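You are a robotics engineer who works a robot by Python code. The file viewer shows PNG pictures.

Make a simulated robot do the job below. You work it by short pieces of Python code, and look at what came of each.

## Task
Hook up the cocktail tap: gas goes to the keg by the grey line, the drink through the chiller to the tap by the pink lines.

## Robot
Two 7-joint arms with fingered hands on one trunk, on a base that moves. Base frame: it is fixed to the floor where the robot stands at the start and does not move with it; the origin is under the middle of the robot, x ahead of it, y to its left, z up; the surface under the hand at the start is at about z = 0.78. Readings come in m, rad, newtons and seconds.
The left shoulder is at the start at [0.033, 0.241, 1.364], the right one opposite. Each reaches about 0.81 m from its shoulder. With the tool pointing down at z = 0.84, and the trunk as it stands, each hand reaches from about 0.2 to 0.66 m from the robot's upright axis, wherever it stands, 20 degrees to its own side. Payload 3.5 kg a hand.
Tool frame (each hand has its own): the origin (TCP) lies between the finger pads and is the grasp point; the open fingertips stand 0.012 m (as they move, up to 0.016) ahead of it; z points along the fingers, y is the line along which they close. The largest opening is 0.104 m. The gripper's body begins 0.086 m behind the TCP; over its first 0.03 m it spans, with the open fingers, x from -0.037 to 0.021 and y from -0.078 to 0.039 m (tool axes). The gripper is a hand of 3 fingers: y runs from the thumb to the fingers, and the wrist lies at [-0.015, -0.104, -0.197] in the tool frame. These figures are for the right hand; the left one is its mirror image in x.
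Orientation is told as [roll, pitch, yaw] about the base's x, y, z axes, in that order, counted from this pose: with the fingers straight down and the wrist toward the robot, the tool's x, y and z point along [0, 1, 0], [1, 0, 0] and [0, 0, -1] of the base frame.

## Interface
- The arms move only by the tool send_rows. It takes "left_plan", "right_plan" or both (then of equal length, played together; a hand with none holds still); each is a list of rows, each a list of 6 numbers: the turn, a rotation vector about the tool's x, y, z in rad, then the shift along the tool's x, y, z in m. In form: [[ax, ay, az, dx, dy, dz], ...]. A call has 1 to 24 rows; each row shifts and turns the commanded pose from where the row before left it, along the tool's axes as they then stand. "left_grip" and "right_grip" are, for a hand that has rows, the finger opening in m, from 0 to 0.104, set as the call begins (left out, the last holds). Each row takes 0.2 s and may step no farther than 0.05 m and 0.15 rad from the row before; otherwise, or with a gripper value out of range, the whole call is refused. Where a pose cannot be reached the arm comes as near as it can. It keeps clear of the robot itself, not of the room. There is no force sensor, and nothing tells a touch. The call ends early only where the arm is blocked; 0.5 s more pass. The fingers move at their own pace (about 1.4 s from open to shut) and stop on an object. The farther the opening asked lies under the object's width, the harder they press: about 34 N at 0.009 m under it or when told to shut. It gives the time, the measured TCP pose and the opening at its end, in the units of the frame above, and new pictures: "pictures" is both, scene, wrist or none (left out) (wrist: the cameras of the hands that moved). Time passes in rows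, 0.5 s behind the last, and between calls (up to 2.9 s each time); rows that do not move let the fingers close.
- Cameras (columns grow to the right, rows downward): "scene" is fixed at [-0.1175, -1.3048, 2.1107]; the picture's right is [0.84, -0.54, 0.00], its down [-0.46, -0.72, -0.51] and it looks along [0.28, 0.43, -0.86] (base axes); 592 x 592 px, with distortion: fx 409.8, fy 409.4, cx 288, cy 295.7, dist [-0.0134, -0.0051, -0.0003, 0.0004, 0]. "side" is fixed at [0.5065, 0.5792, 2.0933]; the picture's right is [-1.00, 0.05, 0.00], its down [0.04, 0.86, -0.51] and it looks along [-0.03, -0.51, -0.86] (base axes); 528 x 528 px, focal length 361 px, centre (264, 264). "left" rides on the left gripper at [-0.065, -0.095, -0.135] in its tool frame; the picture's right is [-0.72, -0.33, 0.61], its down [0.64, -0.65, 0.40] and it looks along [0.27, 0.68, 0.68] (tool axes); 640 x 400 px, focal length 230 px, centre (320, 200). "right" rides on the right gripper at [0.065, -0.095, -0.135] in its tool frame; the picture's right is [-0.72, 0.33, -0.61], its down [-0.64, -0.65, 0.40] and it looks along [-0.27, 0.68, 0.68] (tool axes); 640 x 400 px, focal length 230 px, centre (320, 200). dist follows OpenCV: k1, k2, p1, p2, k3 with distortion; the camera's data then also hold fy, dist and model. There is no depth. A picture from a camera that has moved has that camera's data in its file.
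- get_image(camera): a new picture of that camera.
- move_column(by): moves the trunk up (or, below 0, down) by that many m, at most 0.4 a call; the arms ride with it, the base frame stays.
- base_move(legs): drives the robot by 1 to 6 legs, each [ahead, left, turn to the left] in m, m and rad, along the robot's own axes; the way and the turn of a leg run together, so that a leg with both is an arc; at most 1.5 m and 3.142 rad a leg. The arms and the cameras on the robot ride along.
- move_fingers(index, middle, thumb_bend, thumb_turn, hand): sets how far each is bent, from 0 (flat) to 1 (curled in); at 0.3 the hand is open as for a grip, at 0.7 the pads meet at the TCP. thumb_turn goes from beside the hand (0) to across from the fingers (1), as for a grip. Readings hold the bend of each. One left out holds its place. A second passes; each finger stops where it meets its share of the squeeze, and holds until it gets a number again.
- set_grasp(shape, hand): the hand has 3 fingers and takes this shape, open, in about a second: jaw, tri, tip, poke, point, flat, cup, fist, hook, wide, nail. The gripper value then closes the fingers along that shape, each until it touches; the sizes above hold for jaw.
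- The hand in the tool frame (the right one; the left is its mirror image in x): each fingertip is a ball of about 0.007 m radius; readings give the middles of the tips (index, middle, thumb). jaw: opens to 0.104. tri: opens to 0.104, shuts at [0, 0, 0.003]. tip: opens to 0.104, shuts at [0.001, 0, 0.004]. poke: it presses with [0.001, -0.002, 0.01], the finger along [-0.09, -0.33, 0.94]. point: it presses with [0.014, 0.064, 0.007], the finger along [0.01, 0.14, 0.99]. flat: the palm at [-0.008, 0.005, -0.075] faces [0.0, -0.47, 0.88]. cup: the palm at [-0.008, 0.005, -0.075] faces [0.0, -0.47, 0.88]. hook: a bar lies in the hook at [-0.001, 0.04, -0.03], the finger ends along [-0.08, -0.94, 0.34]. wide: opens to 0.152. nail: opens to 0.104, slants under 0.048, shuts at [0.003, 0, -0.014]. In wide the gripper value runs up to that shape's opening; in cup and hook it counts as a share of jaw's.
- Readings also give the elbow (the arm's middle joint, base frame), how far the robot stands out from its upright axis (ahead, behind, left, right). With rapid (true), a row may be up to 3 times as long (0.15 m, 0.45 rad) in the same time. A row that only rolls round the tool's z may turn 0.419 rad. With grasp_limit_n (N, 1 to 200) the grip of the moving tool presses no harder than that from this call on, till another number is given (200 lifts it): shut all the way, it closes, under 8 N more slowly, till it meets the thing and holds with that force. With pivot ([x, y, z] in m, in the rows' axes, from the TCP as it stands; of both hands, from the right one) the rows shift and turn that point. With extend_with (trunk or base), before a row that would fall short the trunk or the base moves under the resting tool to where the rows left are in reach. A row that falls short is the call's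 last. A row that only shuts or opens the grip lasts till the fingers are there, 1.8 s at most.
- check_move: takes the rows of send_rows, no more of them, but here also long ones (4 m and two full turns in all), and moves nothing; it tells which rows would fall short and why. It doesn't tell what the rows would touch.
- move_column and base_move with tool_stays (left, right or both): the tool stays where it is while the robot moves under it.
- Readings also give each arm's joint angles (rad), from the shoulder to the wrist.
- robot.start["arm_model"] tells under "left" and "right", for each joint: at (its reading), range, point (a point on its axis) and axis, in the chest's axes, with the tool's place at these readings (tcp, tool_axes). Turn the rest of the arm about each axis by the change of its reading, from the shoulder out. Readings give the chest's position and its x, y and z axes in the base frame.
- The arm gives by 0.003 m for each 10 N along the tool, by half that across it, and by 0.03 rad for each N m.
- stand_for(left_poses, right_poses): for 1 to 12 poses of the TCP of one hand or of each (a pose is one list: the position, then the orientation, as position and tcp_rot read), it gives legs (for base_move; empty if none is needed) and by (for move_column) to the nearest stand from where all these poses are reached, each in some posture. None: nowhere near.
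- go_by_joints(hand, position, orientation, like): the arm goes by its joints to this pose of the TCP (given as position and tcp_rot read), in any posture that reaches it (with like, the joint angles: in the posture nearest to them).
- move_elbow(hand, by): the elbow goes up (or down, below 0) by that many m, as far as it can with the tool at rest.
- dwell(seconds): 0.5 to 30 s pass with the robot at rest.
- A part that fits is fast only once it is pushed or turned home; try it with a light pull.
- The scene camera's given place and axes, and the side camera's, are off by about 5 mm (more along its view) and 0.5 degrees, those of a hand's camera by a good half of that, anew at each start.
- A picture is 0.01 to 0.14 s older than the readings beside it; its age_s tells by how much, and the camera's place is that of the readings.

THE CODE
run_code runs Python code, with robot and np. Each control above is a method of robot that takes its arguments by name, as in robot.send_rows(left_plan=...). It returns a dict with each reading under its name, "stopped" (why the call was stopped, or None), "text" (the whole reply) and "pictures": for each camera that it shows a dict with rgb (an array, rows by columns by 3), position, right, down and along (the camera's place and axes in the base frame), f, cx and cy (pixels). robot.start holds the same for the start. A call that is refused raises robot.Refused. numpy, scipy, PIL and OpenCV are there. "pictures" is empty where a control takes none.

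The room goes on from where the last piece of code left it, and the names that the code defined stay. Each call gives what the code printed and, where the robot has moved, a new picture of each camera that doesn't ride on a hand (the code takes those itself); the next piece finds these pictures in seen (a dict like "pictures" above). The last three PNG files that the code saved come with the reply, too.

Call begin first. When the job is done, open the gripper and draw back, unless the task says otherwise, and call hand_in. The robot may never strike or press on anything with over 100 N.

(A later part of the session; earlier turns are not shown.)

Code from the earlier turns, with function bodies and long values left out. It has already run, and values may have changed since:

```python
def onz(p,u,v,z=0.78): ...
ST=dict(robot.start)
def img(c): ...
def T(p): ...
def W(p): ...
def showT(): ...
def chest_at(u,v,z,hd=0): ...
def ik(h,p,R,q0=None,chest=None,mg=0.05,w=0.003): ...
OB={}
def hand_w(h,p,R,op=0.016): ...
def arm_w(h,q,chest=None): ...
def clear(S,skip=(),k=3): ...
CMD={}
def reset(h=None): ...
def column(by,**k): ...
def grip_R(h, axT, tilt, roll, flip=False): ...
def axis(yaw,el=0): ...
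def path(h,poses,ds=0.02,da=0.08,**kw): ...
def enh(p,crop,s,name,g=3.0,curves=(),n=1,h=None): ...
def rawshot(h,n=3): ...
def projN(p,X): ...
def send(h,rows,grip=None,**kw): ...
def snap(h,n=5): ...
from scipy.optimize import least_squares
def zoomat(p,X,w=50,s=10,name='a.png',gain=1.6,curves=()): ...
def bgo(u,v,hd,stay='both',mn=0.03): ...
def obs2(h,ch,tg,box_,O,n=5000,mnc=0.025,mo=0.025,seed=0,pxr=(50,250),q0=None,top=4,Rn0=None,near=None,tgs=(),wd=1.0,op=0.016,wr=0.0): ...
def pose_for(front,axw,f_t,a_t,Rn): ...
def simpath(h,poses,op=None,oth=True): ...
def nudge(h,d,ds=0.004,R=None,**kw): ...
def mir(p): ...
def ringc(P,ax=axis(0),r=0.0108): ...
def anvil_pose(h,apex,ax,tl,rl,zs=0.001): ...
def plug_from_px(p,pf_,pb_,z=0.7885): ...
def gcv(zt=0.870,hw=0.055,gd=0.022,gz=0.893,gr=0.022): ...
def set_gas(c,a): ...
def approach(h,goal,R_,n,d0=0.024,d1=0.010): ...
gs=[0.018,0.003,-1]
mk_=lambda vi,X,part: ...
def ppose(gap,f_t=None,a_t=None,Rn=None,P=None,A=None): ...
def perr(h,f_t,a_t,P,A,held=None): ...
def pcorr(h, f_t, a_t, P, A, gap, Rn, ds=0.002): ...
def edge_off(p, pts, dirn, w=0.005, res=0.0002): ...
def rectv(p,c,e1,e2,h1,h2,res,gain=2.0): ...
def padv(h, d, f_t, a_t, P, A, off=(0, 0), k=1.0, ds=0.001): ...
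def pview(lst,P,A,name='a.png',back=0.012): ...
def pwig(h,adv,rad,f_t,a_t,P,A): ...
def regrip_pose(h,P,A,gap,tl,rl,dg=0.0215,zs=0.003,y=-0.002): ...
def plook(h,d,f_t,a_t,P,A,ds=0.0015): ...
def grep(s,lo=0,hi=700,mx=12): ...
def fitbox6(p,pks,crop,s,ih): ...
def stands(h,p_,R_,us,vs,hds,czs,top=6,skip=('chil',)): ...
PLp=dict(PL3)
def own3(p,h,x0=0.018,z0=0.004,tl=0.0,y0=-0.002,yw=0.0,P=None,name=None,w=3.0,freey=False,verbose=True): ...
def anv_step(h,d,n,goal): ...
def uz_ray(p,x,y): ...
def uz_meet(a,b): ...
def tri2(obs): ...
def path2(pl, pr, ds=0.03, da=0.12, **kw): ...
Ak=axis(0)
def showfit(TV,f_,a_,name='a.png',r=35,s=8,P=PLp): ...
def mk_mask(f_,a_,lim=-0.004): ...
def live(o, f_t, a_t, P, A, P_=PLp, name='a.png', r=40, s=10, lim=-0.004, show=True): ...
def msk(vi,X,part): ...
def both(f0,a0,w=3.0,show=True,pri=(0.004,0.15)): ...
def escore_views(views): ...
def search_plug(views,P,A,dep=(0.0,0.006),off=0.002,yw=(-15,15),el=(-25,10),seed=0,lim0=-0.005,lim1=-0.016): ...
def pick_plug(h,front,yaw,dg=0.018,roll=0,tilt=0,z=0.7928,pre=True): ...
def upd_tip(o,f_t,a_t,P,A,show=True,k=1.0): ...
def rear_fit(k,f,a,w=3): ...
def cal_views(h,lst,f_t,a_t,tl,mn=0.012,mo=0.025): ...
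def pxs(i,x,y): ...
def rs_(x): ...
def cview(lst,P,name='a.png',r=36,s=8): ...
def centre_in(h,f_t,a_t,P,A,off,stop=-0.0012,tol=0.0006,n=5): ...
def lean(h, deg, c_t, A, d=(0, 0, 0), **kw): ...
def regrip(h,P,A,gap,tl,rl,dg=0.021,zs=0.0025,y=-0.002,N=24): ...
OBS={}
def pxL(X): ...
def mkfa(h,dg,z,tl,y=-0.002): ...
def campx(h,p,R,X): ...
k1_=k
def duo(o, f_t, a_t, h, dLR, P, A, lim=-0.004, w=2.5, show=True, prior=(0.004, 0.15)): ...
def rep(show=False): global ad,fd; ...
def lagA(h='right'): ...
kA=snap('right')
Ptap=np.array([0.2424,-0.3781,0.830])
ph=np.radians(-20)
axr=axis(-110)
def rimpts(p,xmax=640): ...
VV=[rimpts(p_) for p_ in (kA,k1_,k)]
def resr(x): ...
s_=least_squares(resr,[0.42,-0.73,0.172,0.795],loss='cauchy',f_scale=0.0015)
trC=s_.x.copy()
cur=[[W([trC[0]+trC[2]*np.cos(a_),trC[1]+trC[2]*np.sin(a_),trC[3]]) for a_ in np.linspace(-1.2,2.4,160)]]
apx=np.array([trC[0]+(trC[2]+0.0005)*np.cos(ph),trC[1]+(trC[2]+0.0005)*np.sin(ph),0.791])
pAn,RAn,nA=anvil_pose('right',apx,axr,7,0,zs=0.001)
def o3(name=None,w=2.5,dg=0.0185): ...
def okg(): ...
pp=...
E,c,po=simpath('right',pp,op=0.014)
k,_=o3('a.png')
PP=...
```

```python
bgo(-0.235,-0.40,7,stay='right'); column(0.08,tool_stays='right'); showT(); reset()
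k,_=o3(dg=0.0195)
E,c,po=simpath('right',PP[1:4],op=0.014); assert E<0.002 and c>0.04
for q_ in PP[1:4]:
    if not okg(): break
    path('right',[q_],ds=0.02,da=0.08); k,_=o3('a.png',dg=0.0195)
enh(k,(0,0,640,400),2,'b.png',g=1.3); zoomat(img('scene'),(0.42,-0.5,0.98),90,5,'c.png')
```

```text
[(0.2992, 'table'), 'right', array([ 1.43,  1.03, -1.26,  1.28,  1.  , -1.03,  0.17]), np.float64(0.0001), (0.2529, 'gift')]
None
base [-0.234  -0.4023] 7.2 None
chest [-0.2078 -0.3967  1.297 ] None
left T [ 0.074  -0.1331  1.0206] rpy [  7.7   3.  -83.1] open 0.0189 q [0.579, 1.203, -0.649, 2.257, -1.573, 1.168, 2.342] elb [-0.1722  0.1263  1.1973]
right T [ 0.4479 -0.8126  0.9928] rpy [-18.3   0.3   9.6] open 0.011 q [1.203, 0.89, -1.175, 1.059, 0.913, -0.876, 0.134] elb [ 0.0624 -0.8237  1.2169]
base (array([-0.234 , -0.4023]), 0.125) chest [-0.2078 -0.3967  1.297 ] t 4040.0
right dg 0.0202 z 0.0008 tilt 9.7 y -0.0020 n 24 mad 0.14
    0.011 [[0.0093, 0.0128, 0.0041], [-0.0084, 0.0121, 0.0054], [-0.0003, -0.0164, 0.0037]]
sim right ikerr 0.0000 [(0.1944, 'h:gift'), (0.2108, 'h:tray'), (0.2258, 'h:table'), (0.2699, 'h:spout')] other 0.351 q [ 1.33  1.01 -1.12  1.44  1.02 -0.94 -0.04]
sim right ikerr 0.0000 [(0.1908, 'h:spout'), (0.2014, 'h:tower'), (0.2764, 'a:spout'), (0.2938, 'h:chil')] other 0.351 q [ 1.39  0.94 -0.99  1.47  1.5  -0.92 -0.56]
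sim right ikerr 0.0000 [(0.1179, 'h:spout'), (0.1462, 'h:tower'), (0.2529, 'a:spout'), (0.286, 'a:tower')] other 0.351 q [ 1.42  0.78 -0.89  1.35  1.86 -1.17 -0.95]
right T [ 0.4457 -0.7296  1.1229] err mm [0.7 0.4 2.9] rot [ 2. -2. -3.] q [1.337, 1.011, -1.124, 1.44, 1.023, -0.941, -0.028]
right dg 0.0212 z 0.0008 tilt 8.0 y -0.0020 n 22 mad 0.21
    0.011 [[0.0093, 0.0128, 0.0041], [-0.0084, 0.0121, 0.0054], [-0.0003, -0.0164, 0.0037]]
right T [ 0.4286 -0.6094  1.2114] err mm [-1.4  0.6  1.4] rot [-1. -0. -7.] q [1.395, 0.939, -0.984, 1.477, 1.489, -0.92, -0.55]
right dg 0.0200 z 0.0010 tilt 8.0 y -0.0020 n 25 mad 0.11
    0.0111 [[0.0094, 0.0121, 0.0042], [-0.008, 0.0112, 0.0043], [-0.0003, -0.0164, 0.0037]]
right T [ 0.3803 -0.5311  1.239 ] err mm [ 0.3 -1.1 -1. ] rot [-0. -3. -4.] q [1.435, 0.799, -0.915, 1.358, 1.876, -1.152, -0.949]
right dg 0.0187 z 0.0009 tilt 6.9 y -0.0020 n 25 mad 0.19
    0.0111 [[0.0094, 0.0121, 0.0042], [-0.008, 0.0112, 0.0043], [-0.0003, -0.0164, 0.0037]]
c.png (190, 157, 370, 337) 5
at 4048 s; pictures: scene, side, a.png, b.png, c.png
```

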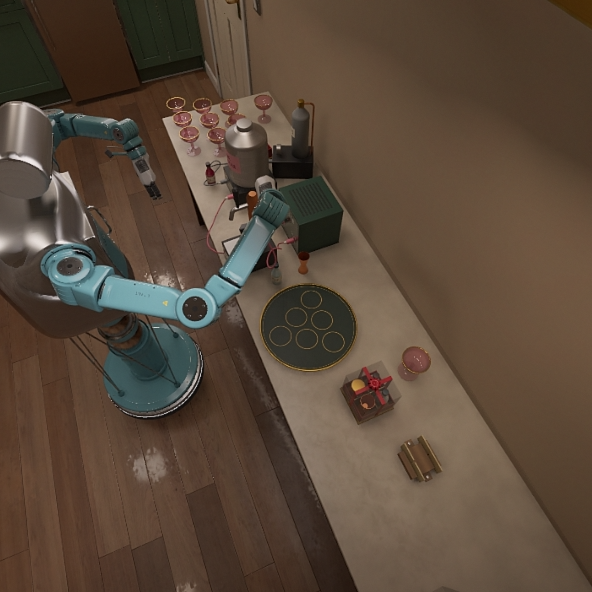

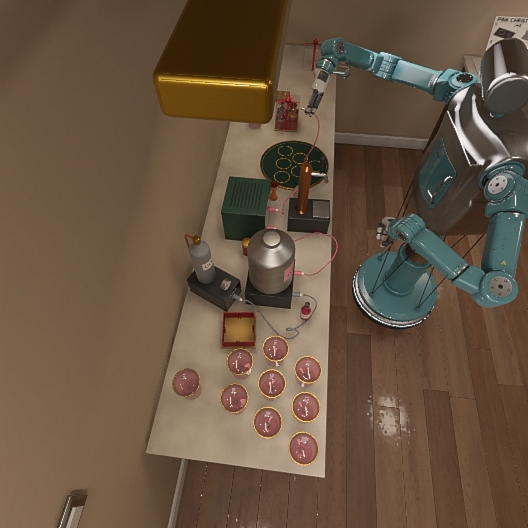

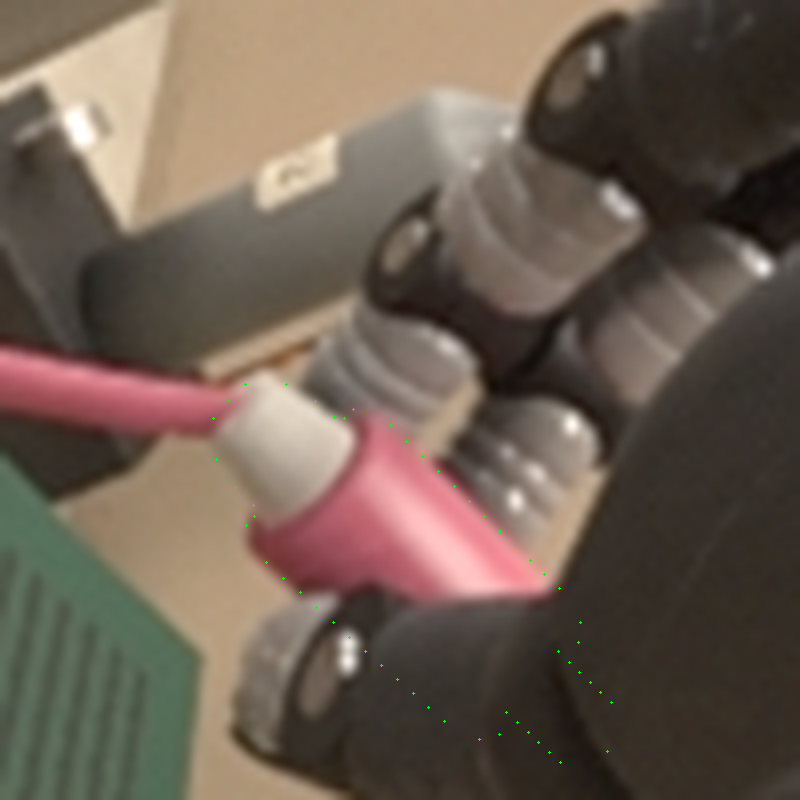

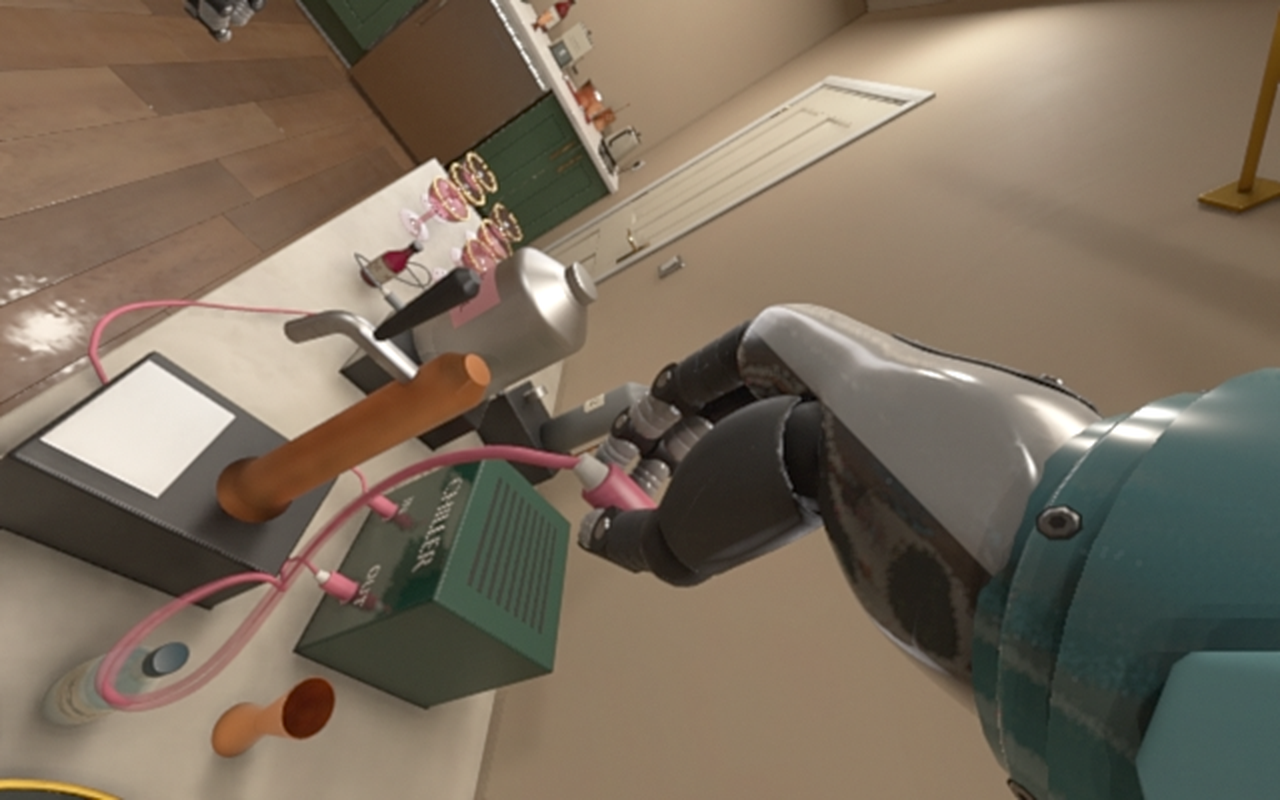

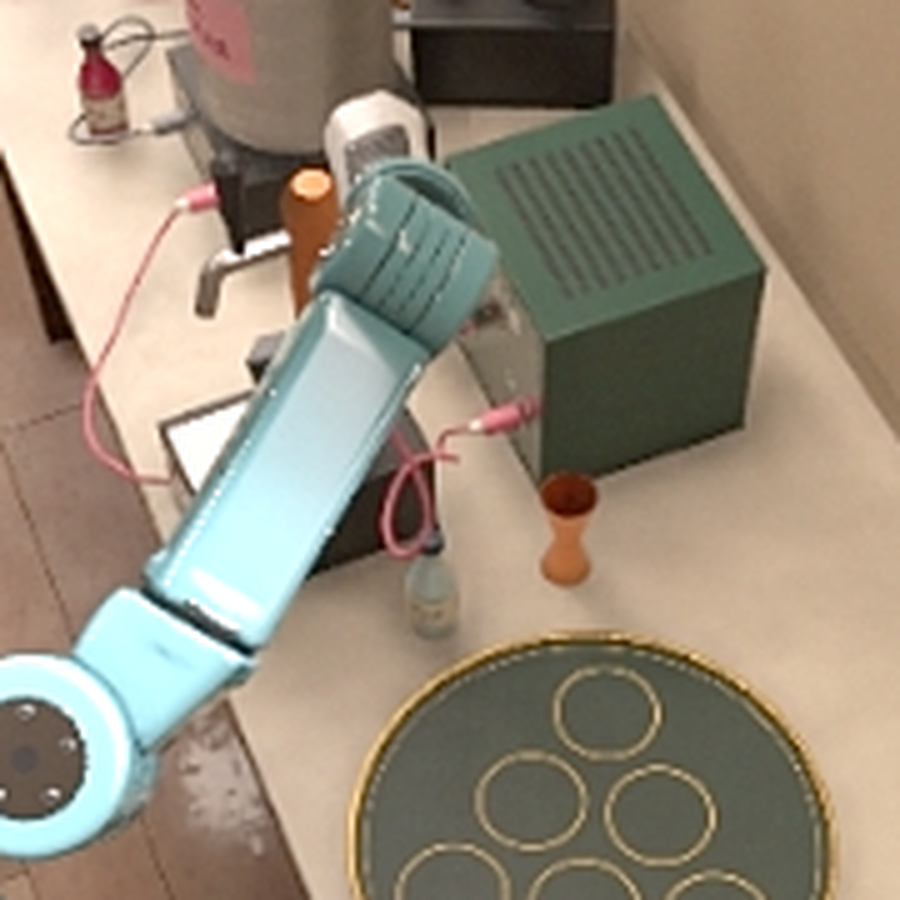

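```python
pp=[((0.33,-0.50,1.265),grip_R('right',Ak,15,20)),((0.27,-0.48,1.265),grip_R('right',Ak,12,20))]
E,c,po=simpath('right',pp,op=0.014); assert E<0.002 and c>0.04
path('right',pp,ds=0.012,da=0.06); robot.dwell(seconds=1.5)
k,_=o3(dg=0.0195); kL=snap('left'); enh(k,(0,0,640,400),2,'a.png',g=1.3); enh(kL,(0,0,640,400),2,'b.png',g=1.3); zoomat(img('side'),(0.35,-0.45,1.0),80,6,'c.png')
```

```text
sim right ikerr 0.0000 [(0.1058, 'h:spout'), (0.1464, 'h:tower'), (0.2469, 'a:spout'), (0.2879, 'a:tower')] other 0.351 q [ 1.48  0.8  -0.91  1.48  1.93 -1.22 -0.85]
sim right ikerr 0.0000 [(0.0906, 'h:spout'), (0.1548, 'h:tower'), (0.2331, 'a:spout'), (0.2909, 'a:tower')] other 0.351 q [ 1.45  0.87 -0.91  1.73  1.93 -1.16 -0.65]
right T [ 0.2688 -0.4801  1.266 ] err mm [-1.2 -0.1  1. ] rot [-1. -3. -3.] q [1.463, 0.885, -0.922, 1.749, 1.937, -1.152, -0.635]
right dg 0.0195 z 0.0001 tilt 5.9 y -0.0020 n 23 mad 0.25
    0.0118 [[0.0092, 0.0136, 0.0045], [-0.0095, 0.0117, 0.0037], [0.0004, -0.0151, 0.0034]]
306 left [-0.0178 -0.0538  1.1519]
c.png (227, 93, 387, 253) 6
at 4053 s; pictures: scene, side, a.png, b.png, c.png
```

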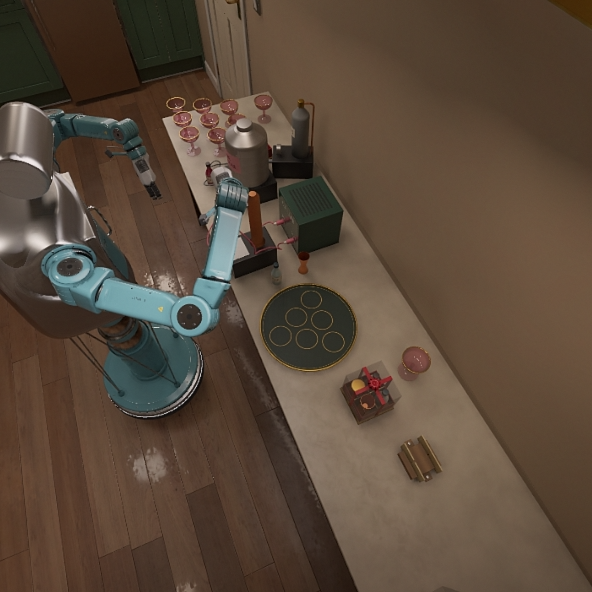

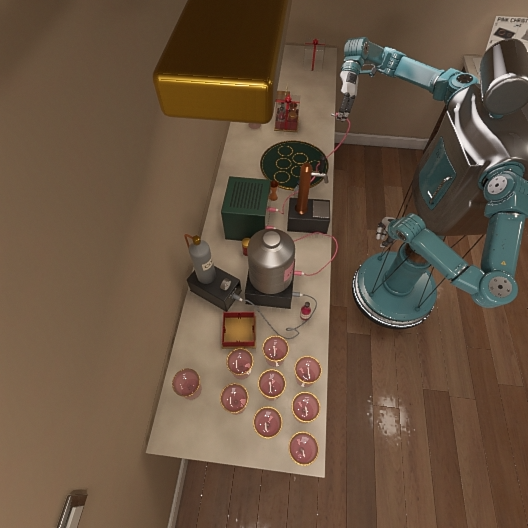

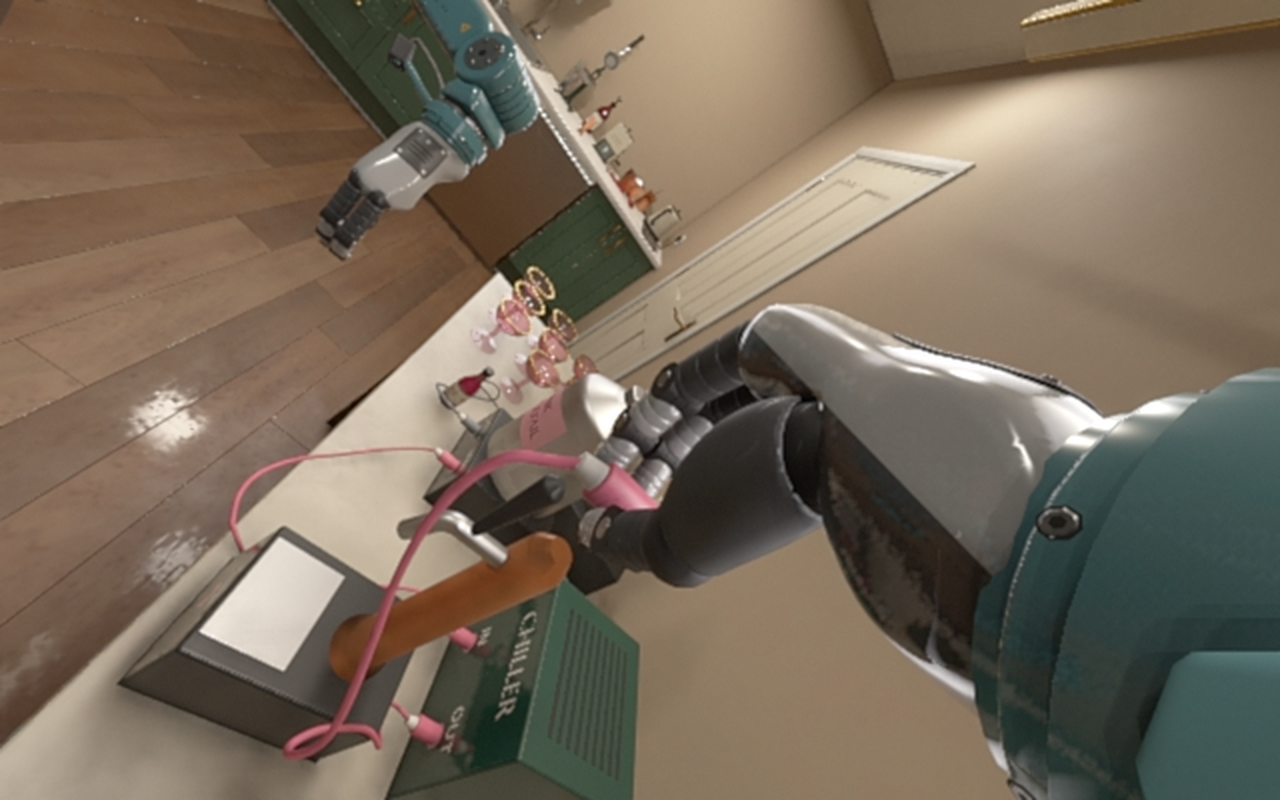

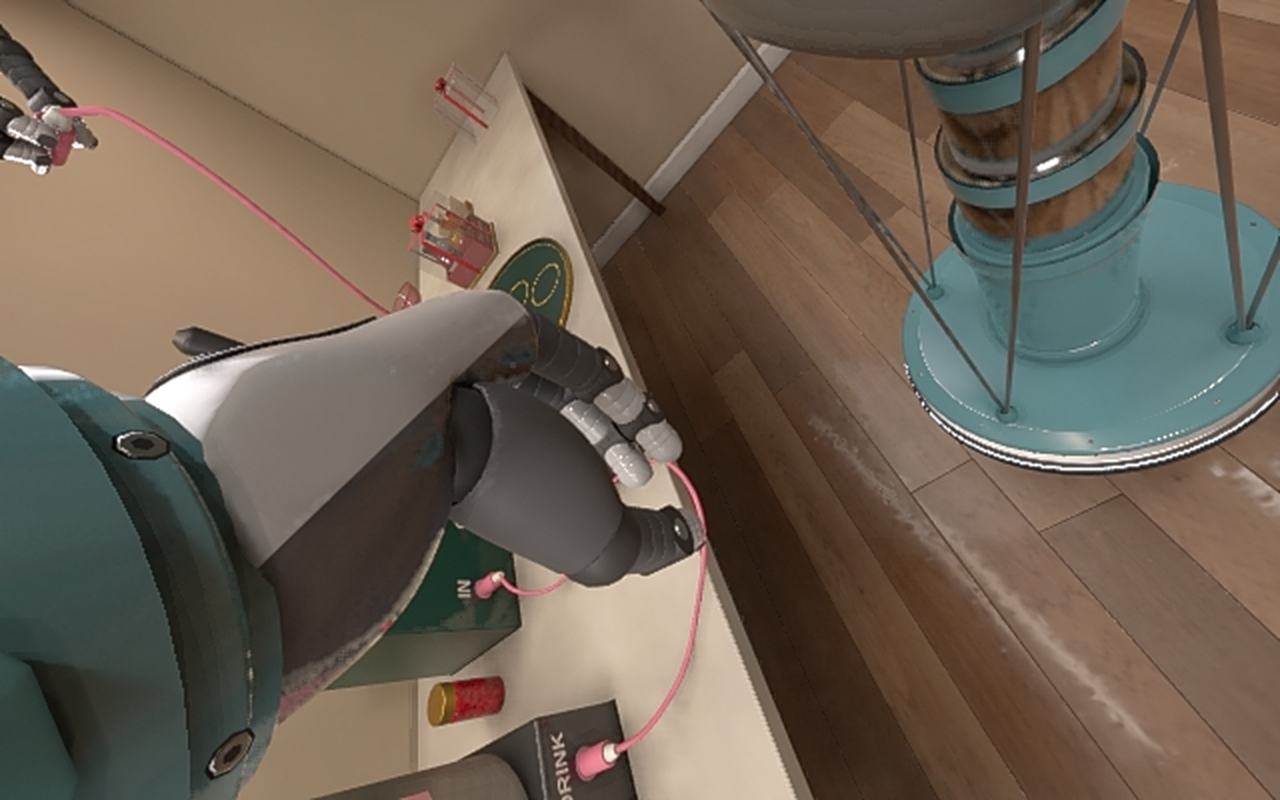

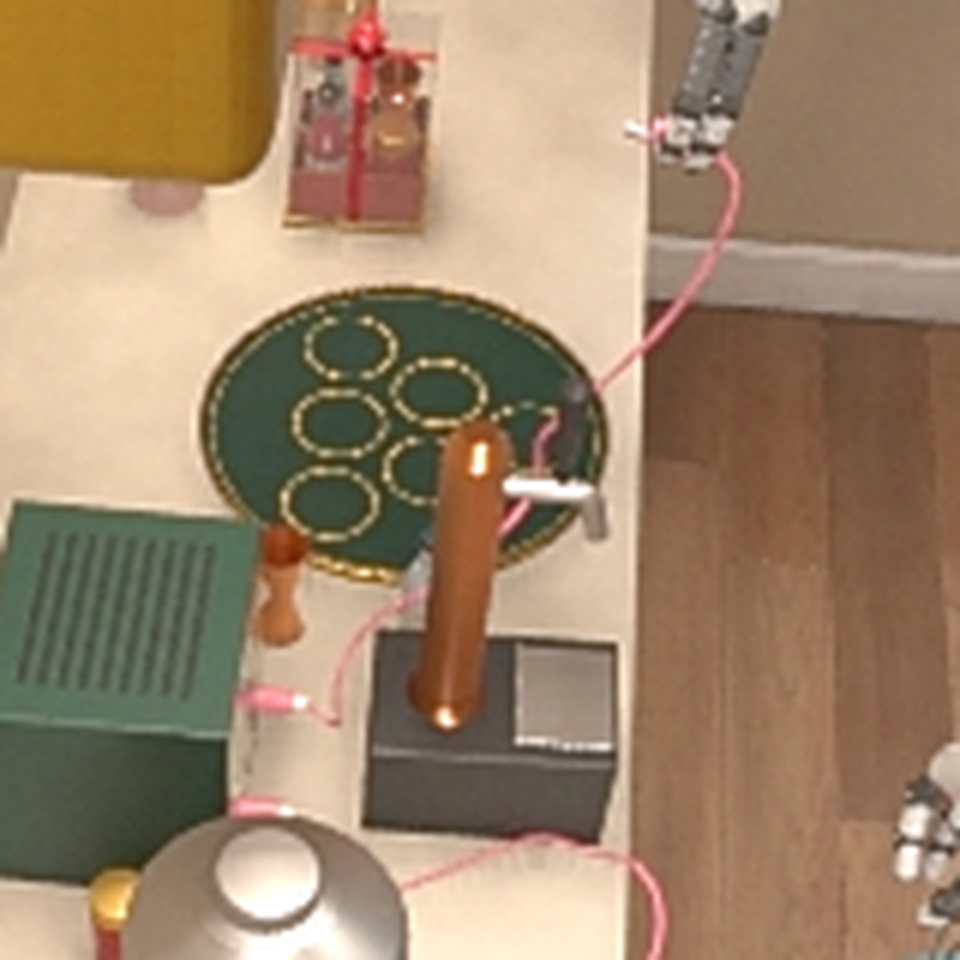

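```python
OB['hose2']=('b',np.array([0.25,-0.195,0.80]),np.array([0.08,0.125,0.035]),0.0)
bgo(-0.33,-0.39,4,stay='right'); showT()
pp=[((0.19,-0.475,1.21),grip_R('right',Ak,10,18)),((0.115,-0.47,1.13),grip_R('right',Ak,9,15)),((0.075,-0.465,1.04),grip_R('right',Ak,9,12)),((0.06,-0.46,0.96),grip_R('right',Ak,9,10))]
E,c,po=simpath('right',pp,op=0.014); assert E<0.002 and c>0.04 and po>0.04
for q_ in pp:
    if not okg(): break
    path('right',[q_],ds=0.012,da=0.06); k,_=o3(dg=0.0195)
robot.dwell(seconds=0.8); k,_=o3('a.png',dg=0.0195)
enh(k,(0,0,640,400),2,'b.png',g=1.3); zoomat(img('scene'),(0.27,-0.45,0.85),70,7,'c.png')
```

```text
[(0.3663, 'hose2'), 'right', array([ 1.57,  0.56, -0.95,  1.13,  1.95, -1.31, -0.98]), np.float64(0.0001), (0.234, 'spout')]
None
base [-0.3214 -0.394 ] 4.1 None
left T [-0.0045 -0.1401  1.0202] rpy [  7.8   3.  -86.2] open 0.0189 q [0.583, 1.204, -0.648, 2.258, -1.569, 1.169, 2.344] elb [-0.2305  0.1349  1.1986]
right T [ 0.2738 -0.4796  1.2649] rpy [-12.2 -20.1  89.7] open 0.0126 q [1.557, 0.553, -0.929, 1.122, 1.927, -1.325, -0.977] elb [ 0.0162 -0.7463  1.2885]
base (array([-0.3214, -0.394 ]), 0.07200000000000001) chest [-0.2981 -0.387   1.2954] t 4056.1
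sim right ikerr 0.0000 [(0.0793, 'h:spout'), (0.1586, 'h:tower'), (0.2114, 'a:spout'), (0.2847, 'a:tower')] other 0.331 q [ 1.37  0.78 -0.94  1.64  1.9  -1.17 -0.76]
sim right ikerr 0.0000 [(0.1022, 'h:spout'), (0.1876, 'h:tower'), (0.2063, 'a:spout'), (0.2747, 'h:tapb')] other 0.273 q [ 1.19  0.94 -1.01  2.01  1.76 -0.99 -0.62]
sim right ikerr 0.0000 [(0.157, 'h:spout'), (0.2117, 'a:spout'), (0.2208, 'h:tapb'), (0.236, 'h:tower')] other 0.241 q [ 1.01  0.97 -1.13  2.13  1.52 -0.84 -0.57]
sim right ikerr 0.0000 [(0.1838, 'h:tapb'), (0.1882, 'h:spout'), (0.1957, 'h:hose2'), (0.2264, 'a:spout')] other 0.235 q [ 0.88  0.93 -1.22  2.07  1.34 -0.73 -0.6 ]
right T [ 0.1879 -0.4754  1.2121] err mm [-2.1 -0.4  2.1] rot [-3. -1. -0.] q [1.363, 0.77, -0.918, 1.644, 1.881, -1.19, -0.745]
right dg 0.0200 z 0.0003 tilt 5.5 y -0.0020 n 25 mad 0.13
    0.0126 [[0.0087, 0.0119, 0.0034], [-0.0095, 0.0117, 0.0037], [-0.0004, -0.0161, 0.0035]]
right T [ 0.1135 -0.4715  1.1322] err mm [-1.5 -1.5  2.2] rot [-4.  0. -6.] q [1.182, 0.934, -0.993, 2.014, 1.747, -1.005, -0.602]
right dg 0.0191 z 0.0001 tilt 6.4 y -0.0020 n 25 mad 0.18
    0.0126 [[0.0087, 0.0119, 0.0034], [-0.0095, 0.0117, 0.0037], [-0.0004, -0.0161, 0.0035]]
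right T [ 0.0736 -0.4646  1.0418] err mm [-1.4  0.4  1.8] rot [-1.  2. -4.] q [1.016, 0.976, -1.124, 2.138, 1.511, -0.846, -0.555]
right dg 0.0208 z 0.0001 tilt 7.4 y -0.0020 n 23 mad 0.24
    0.0126 [[0.0087, 0.0119, 0.0034], [-0.0095, 0.0117, 0.0037], [-0.0004, -0.0161, 0.0035]]
right T [ 0.0585 -0.4615  0.9593] err mm [-1.5 -1.5 -0.7] rot [-3.  5. -2.] q [0.869, 0.93, -1.211, 2.077, 1.333, -0.745, -0.592]
right dg 0.0211 z -0.0005 tilt 9.7 y -0.0020 n 23 mad 0.28
    0.0126 [[0.0088, 0.0134, 0.0039], [-0.0089, 0.0113, 0.0051], [0.0003, -0.0157, 0.0026]]
right dg 0.0210 z -0.0008 tilt 9.6 y -0.0020 n 23 mad 0.49
    0.0126 [[0.0088, 0.0134, 0.0039], [-0.0089, 0.0113, 0.0051], [0.0003, -0.0157, 0.0026]]
c.png (168, 201, 308, 341) 7
at 4066 s; pictures: scene, side, a.png, b.png, c.png
```

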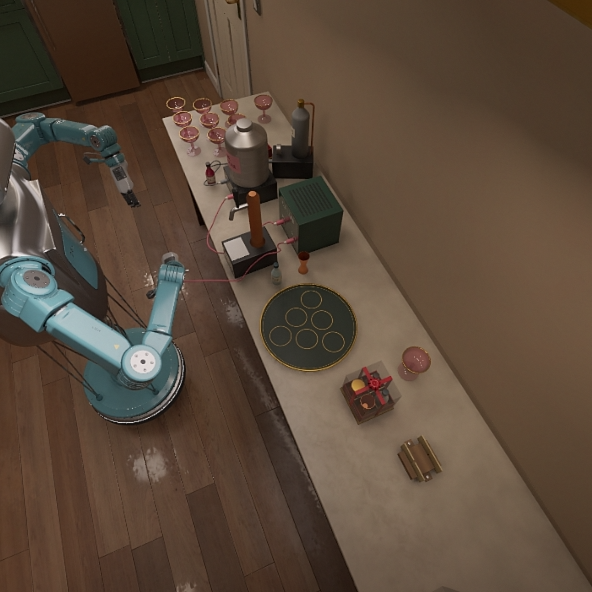

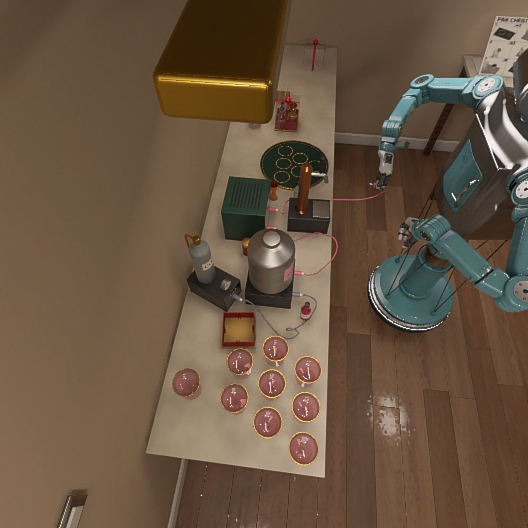

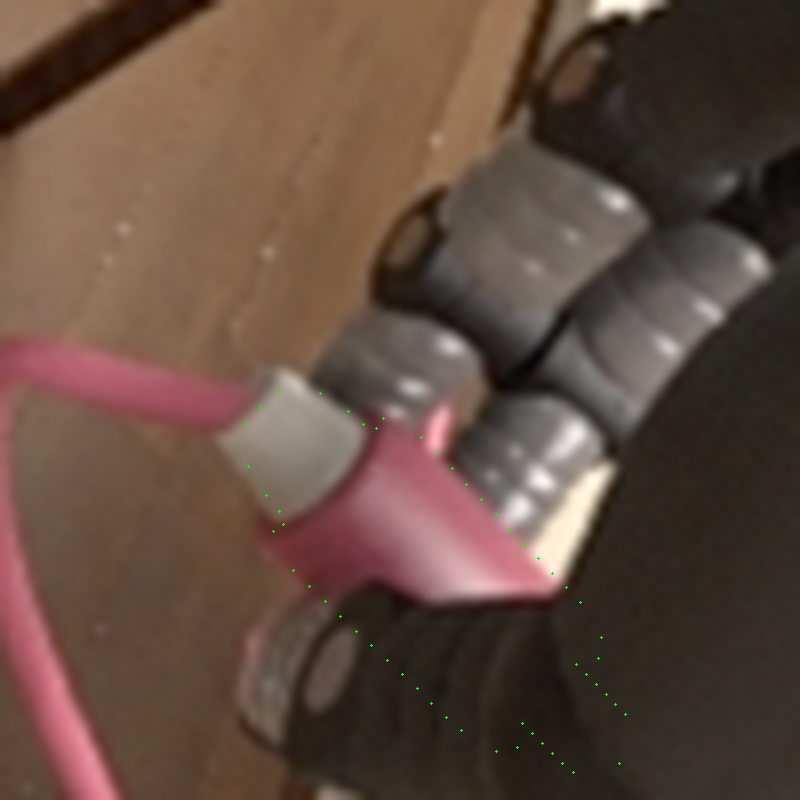

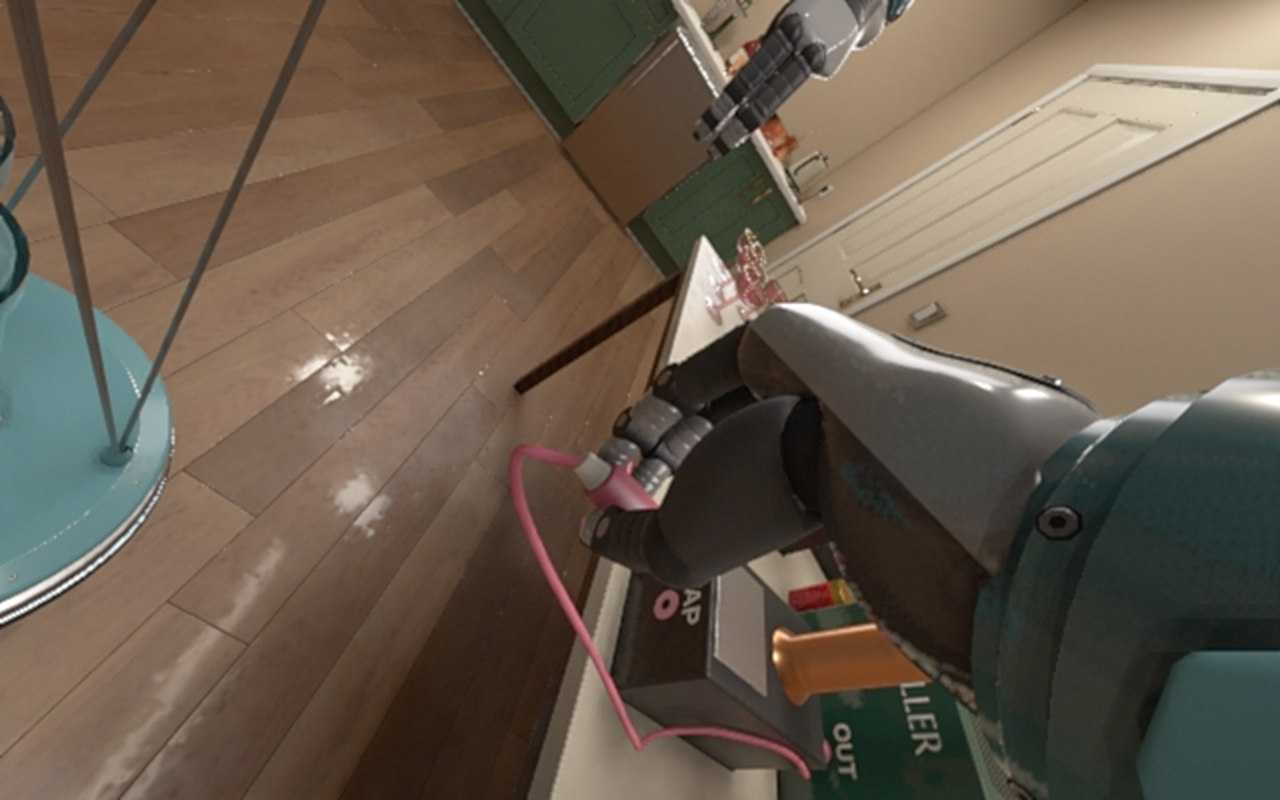

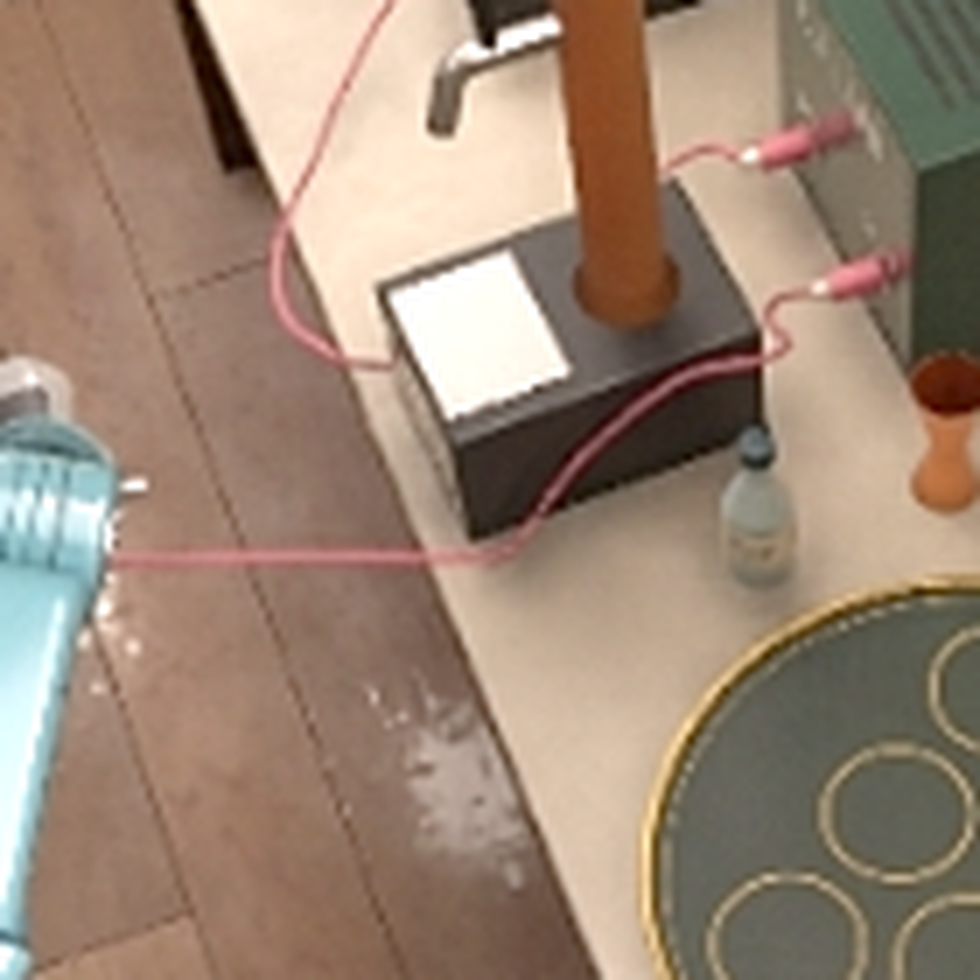

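```python
send('right',[[0]*6],grip=0.0,grasp_limit_n=5)
RV=[k]
pp=[((0.11,-0.43,0.91),grip_R('right',Ak,9,10)),((0.15,-0.385,0.87),grip_R('right',Ak,9,8))]
E,c,po=simpath('right',pp,op=0.014); assert E<0.002 and c>0.025 and po>0.04
for q_ in pp:
    path('right',[q_],ds=0.012,da=0.06); k,_=o3(dg=0.0195); RV.append(k)
for p_ in RV: 
    q_,_=projN(p_,np.array([W(Ptap)])); print(q_.round(1))
enh(k,(0,0,640,400),2,'b.png',g=1.3,curves=ringc(Ptap,Ak,0.012)); own3(k,'right',*gs,P=PLp,w=2.5,name='a.png')
zoomat(img('scene'),(0.2,-0.42,0.82),60,7,'c.png')
RnT=grip_R('right',Ak,9,8); pT_,RT_=pose_for(Ptap,Ak,*mkfa('right',0.0195,0.0,9),RnT)
for st_ in [(-0.32,-0.394,1.295,4),(-0.26,-0.38,1.24,0)]:
    ch_=chest_at(*st_); qr_,e_=ik('right',W(pT_),RT_,np.array(ST['right_joint angles']),ch_); print(st_,qr_.round(2),e_)
    O_=np.vstack([hand_w('right',W(pT_),RT_,0.014),hand_w('right',W(pT_-0.02*Ak),RT_,0.03),arm_w('right',qr_,ch_)]); O2_=np.vstack([hand_w('right',W(pT_-0.006*Ak),RT_,0.014),arm_w('right',qr_,ch_)])
    OBS[st_]=obs2('left',ch_,Ptap-0.004*Ak,((0.185,0.228),(-0.27,-0.15),(0.85,1.0)),O2_,n=3000,mnc=0.025,mo=0.04,top=4,pxr=(40,230))
```

```text
sim right ikerr 0.0000 [(0.1183, 'h:tapb'), (0.1237, 'h:hose2'), (0.1446, 'h:spout'), (0.1714, 'a:spout')] other 0.235 q [ 0.87  0.72 -1.24  1.75  1.41 -0.71 -0.79]
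sim right ikerr 0.0000 [(0.0542, 'h:hose2'), (0.0729, 'h:tapb'), (0.0985, 'h:table'), (0.1106, 'a:spout')] other 0.224 q [ 0.91  0.48 -1.27  1.42  1.43 -0.72 -0.91]
right T [ 0.1079 -0.4327  0.912 ] err mm [-2.1 -2.7  2. ] rot [-6.  3. -2.] q [0.871, 0.726, -1.239, 1.759, 1.4, -0.719, -0.775]
right dg 0.0212 z 0.0002 tilt 7.3 y -0.0020 n 23 mad 0.27
    0.0129 [[0.0084, 0.0132, 0.0037], [-0.0072, 0.0121, 0.0035], [0.0002, -0.0157, 0.0035]]
right T [ 0.1482 -0.3859  0.8706] err mm [-1.8 -0.9  0.6] rot [-1.  3. -0.] q [0.913, 0.485, -1.283, 1.424, 1.431, -0.707, -0.895]
right dg 0.0210 z 0.0001 tilt 6.6 y -0.0020 n 23 mad 0.33
    0.013 [[0.0084, 0.0132, 0.0037], [-0.0072, 0.0121, 0.0035], [0.0002, -0.0157, 0.0035]]
[[333.5 301. ]]
[[337.5 296.3]]
[[340.5 307.3]]
right dg 0.0210 z 0.0002 tilt 6.4 y -0.0020 n 23 mad 0.39
c.png (159, 216, 279, 336) 7
(-0.32, -0.394, 1.295, 4) [ 0.93  0.19 -1.14  0.82  1.64 -0.8  -1.38] 0.00016220530366925452
[52, 16, 0, 0, 0]
(-0.26, -0.38, 1.24, 0) [ 0.98  0.41 -1.29  1.41  1.43 -0.76 -0.9 ] 6.2852242985877666e-06
0.235 cam [ 0.226 -0.165  0.928] tcp [ 0.3574 -0.2754  0.8842] [ -9. -42. -55.] [546. 181.] [ 0.77  0.28 -0.41  0.84 -1.24  0.96  1.64] (0.0287, 'hose2')
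0.259 cam [ 0.227 -0.182  0.999] tcp [ 0.3081 -0.3181  0.9198] [-24. -31. -61.] [446. 274.] [ 0.91  0.29 -0.59  0.88 -1.3   1.19  2.02] (0.0294, 'tapb')
0.26 cam [ 0.228 -0.166  0.98 ] tcp [ 0.3532 -0.2725  0.9133] [ 18. -21. -79.] [479. 117.] [ 0.88  0.45 -0.7   1.21 -1.59  0.89  1.85] (0.0446, 'tapb')
0.261 cam [ 0.225 -0.173  0.991] tcp [ 0.337  -0.2808  0.9053] [ 24.  -7. -91.] [411. 113.] [ 0.95  0.45 -0.84  1.28 -1.75  0.99  1.85] (0.0304, 'tapb')
[2143, 199, 10, 4, 0]
at 4070 s; pictures: scene, side, b.png, a.png, c.png
```

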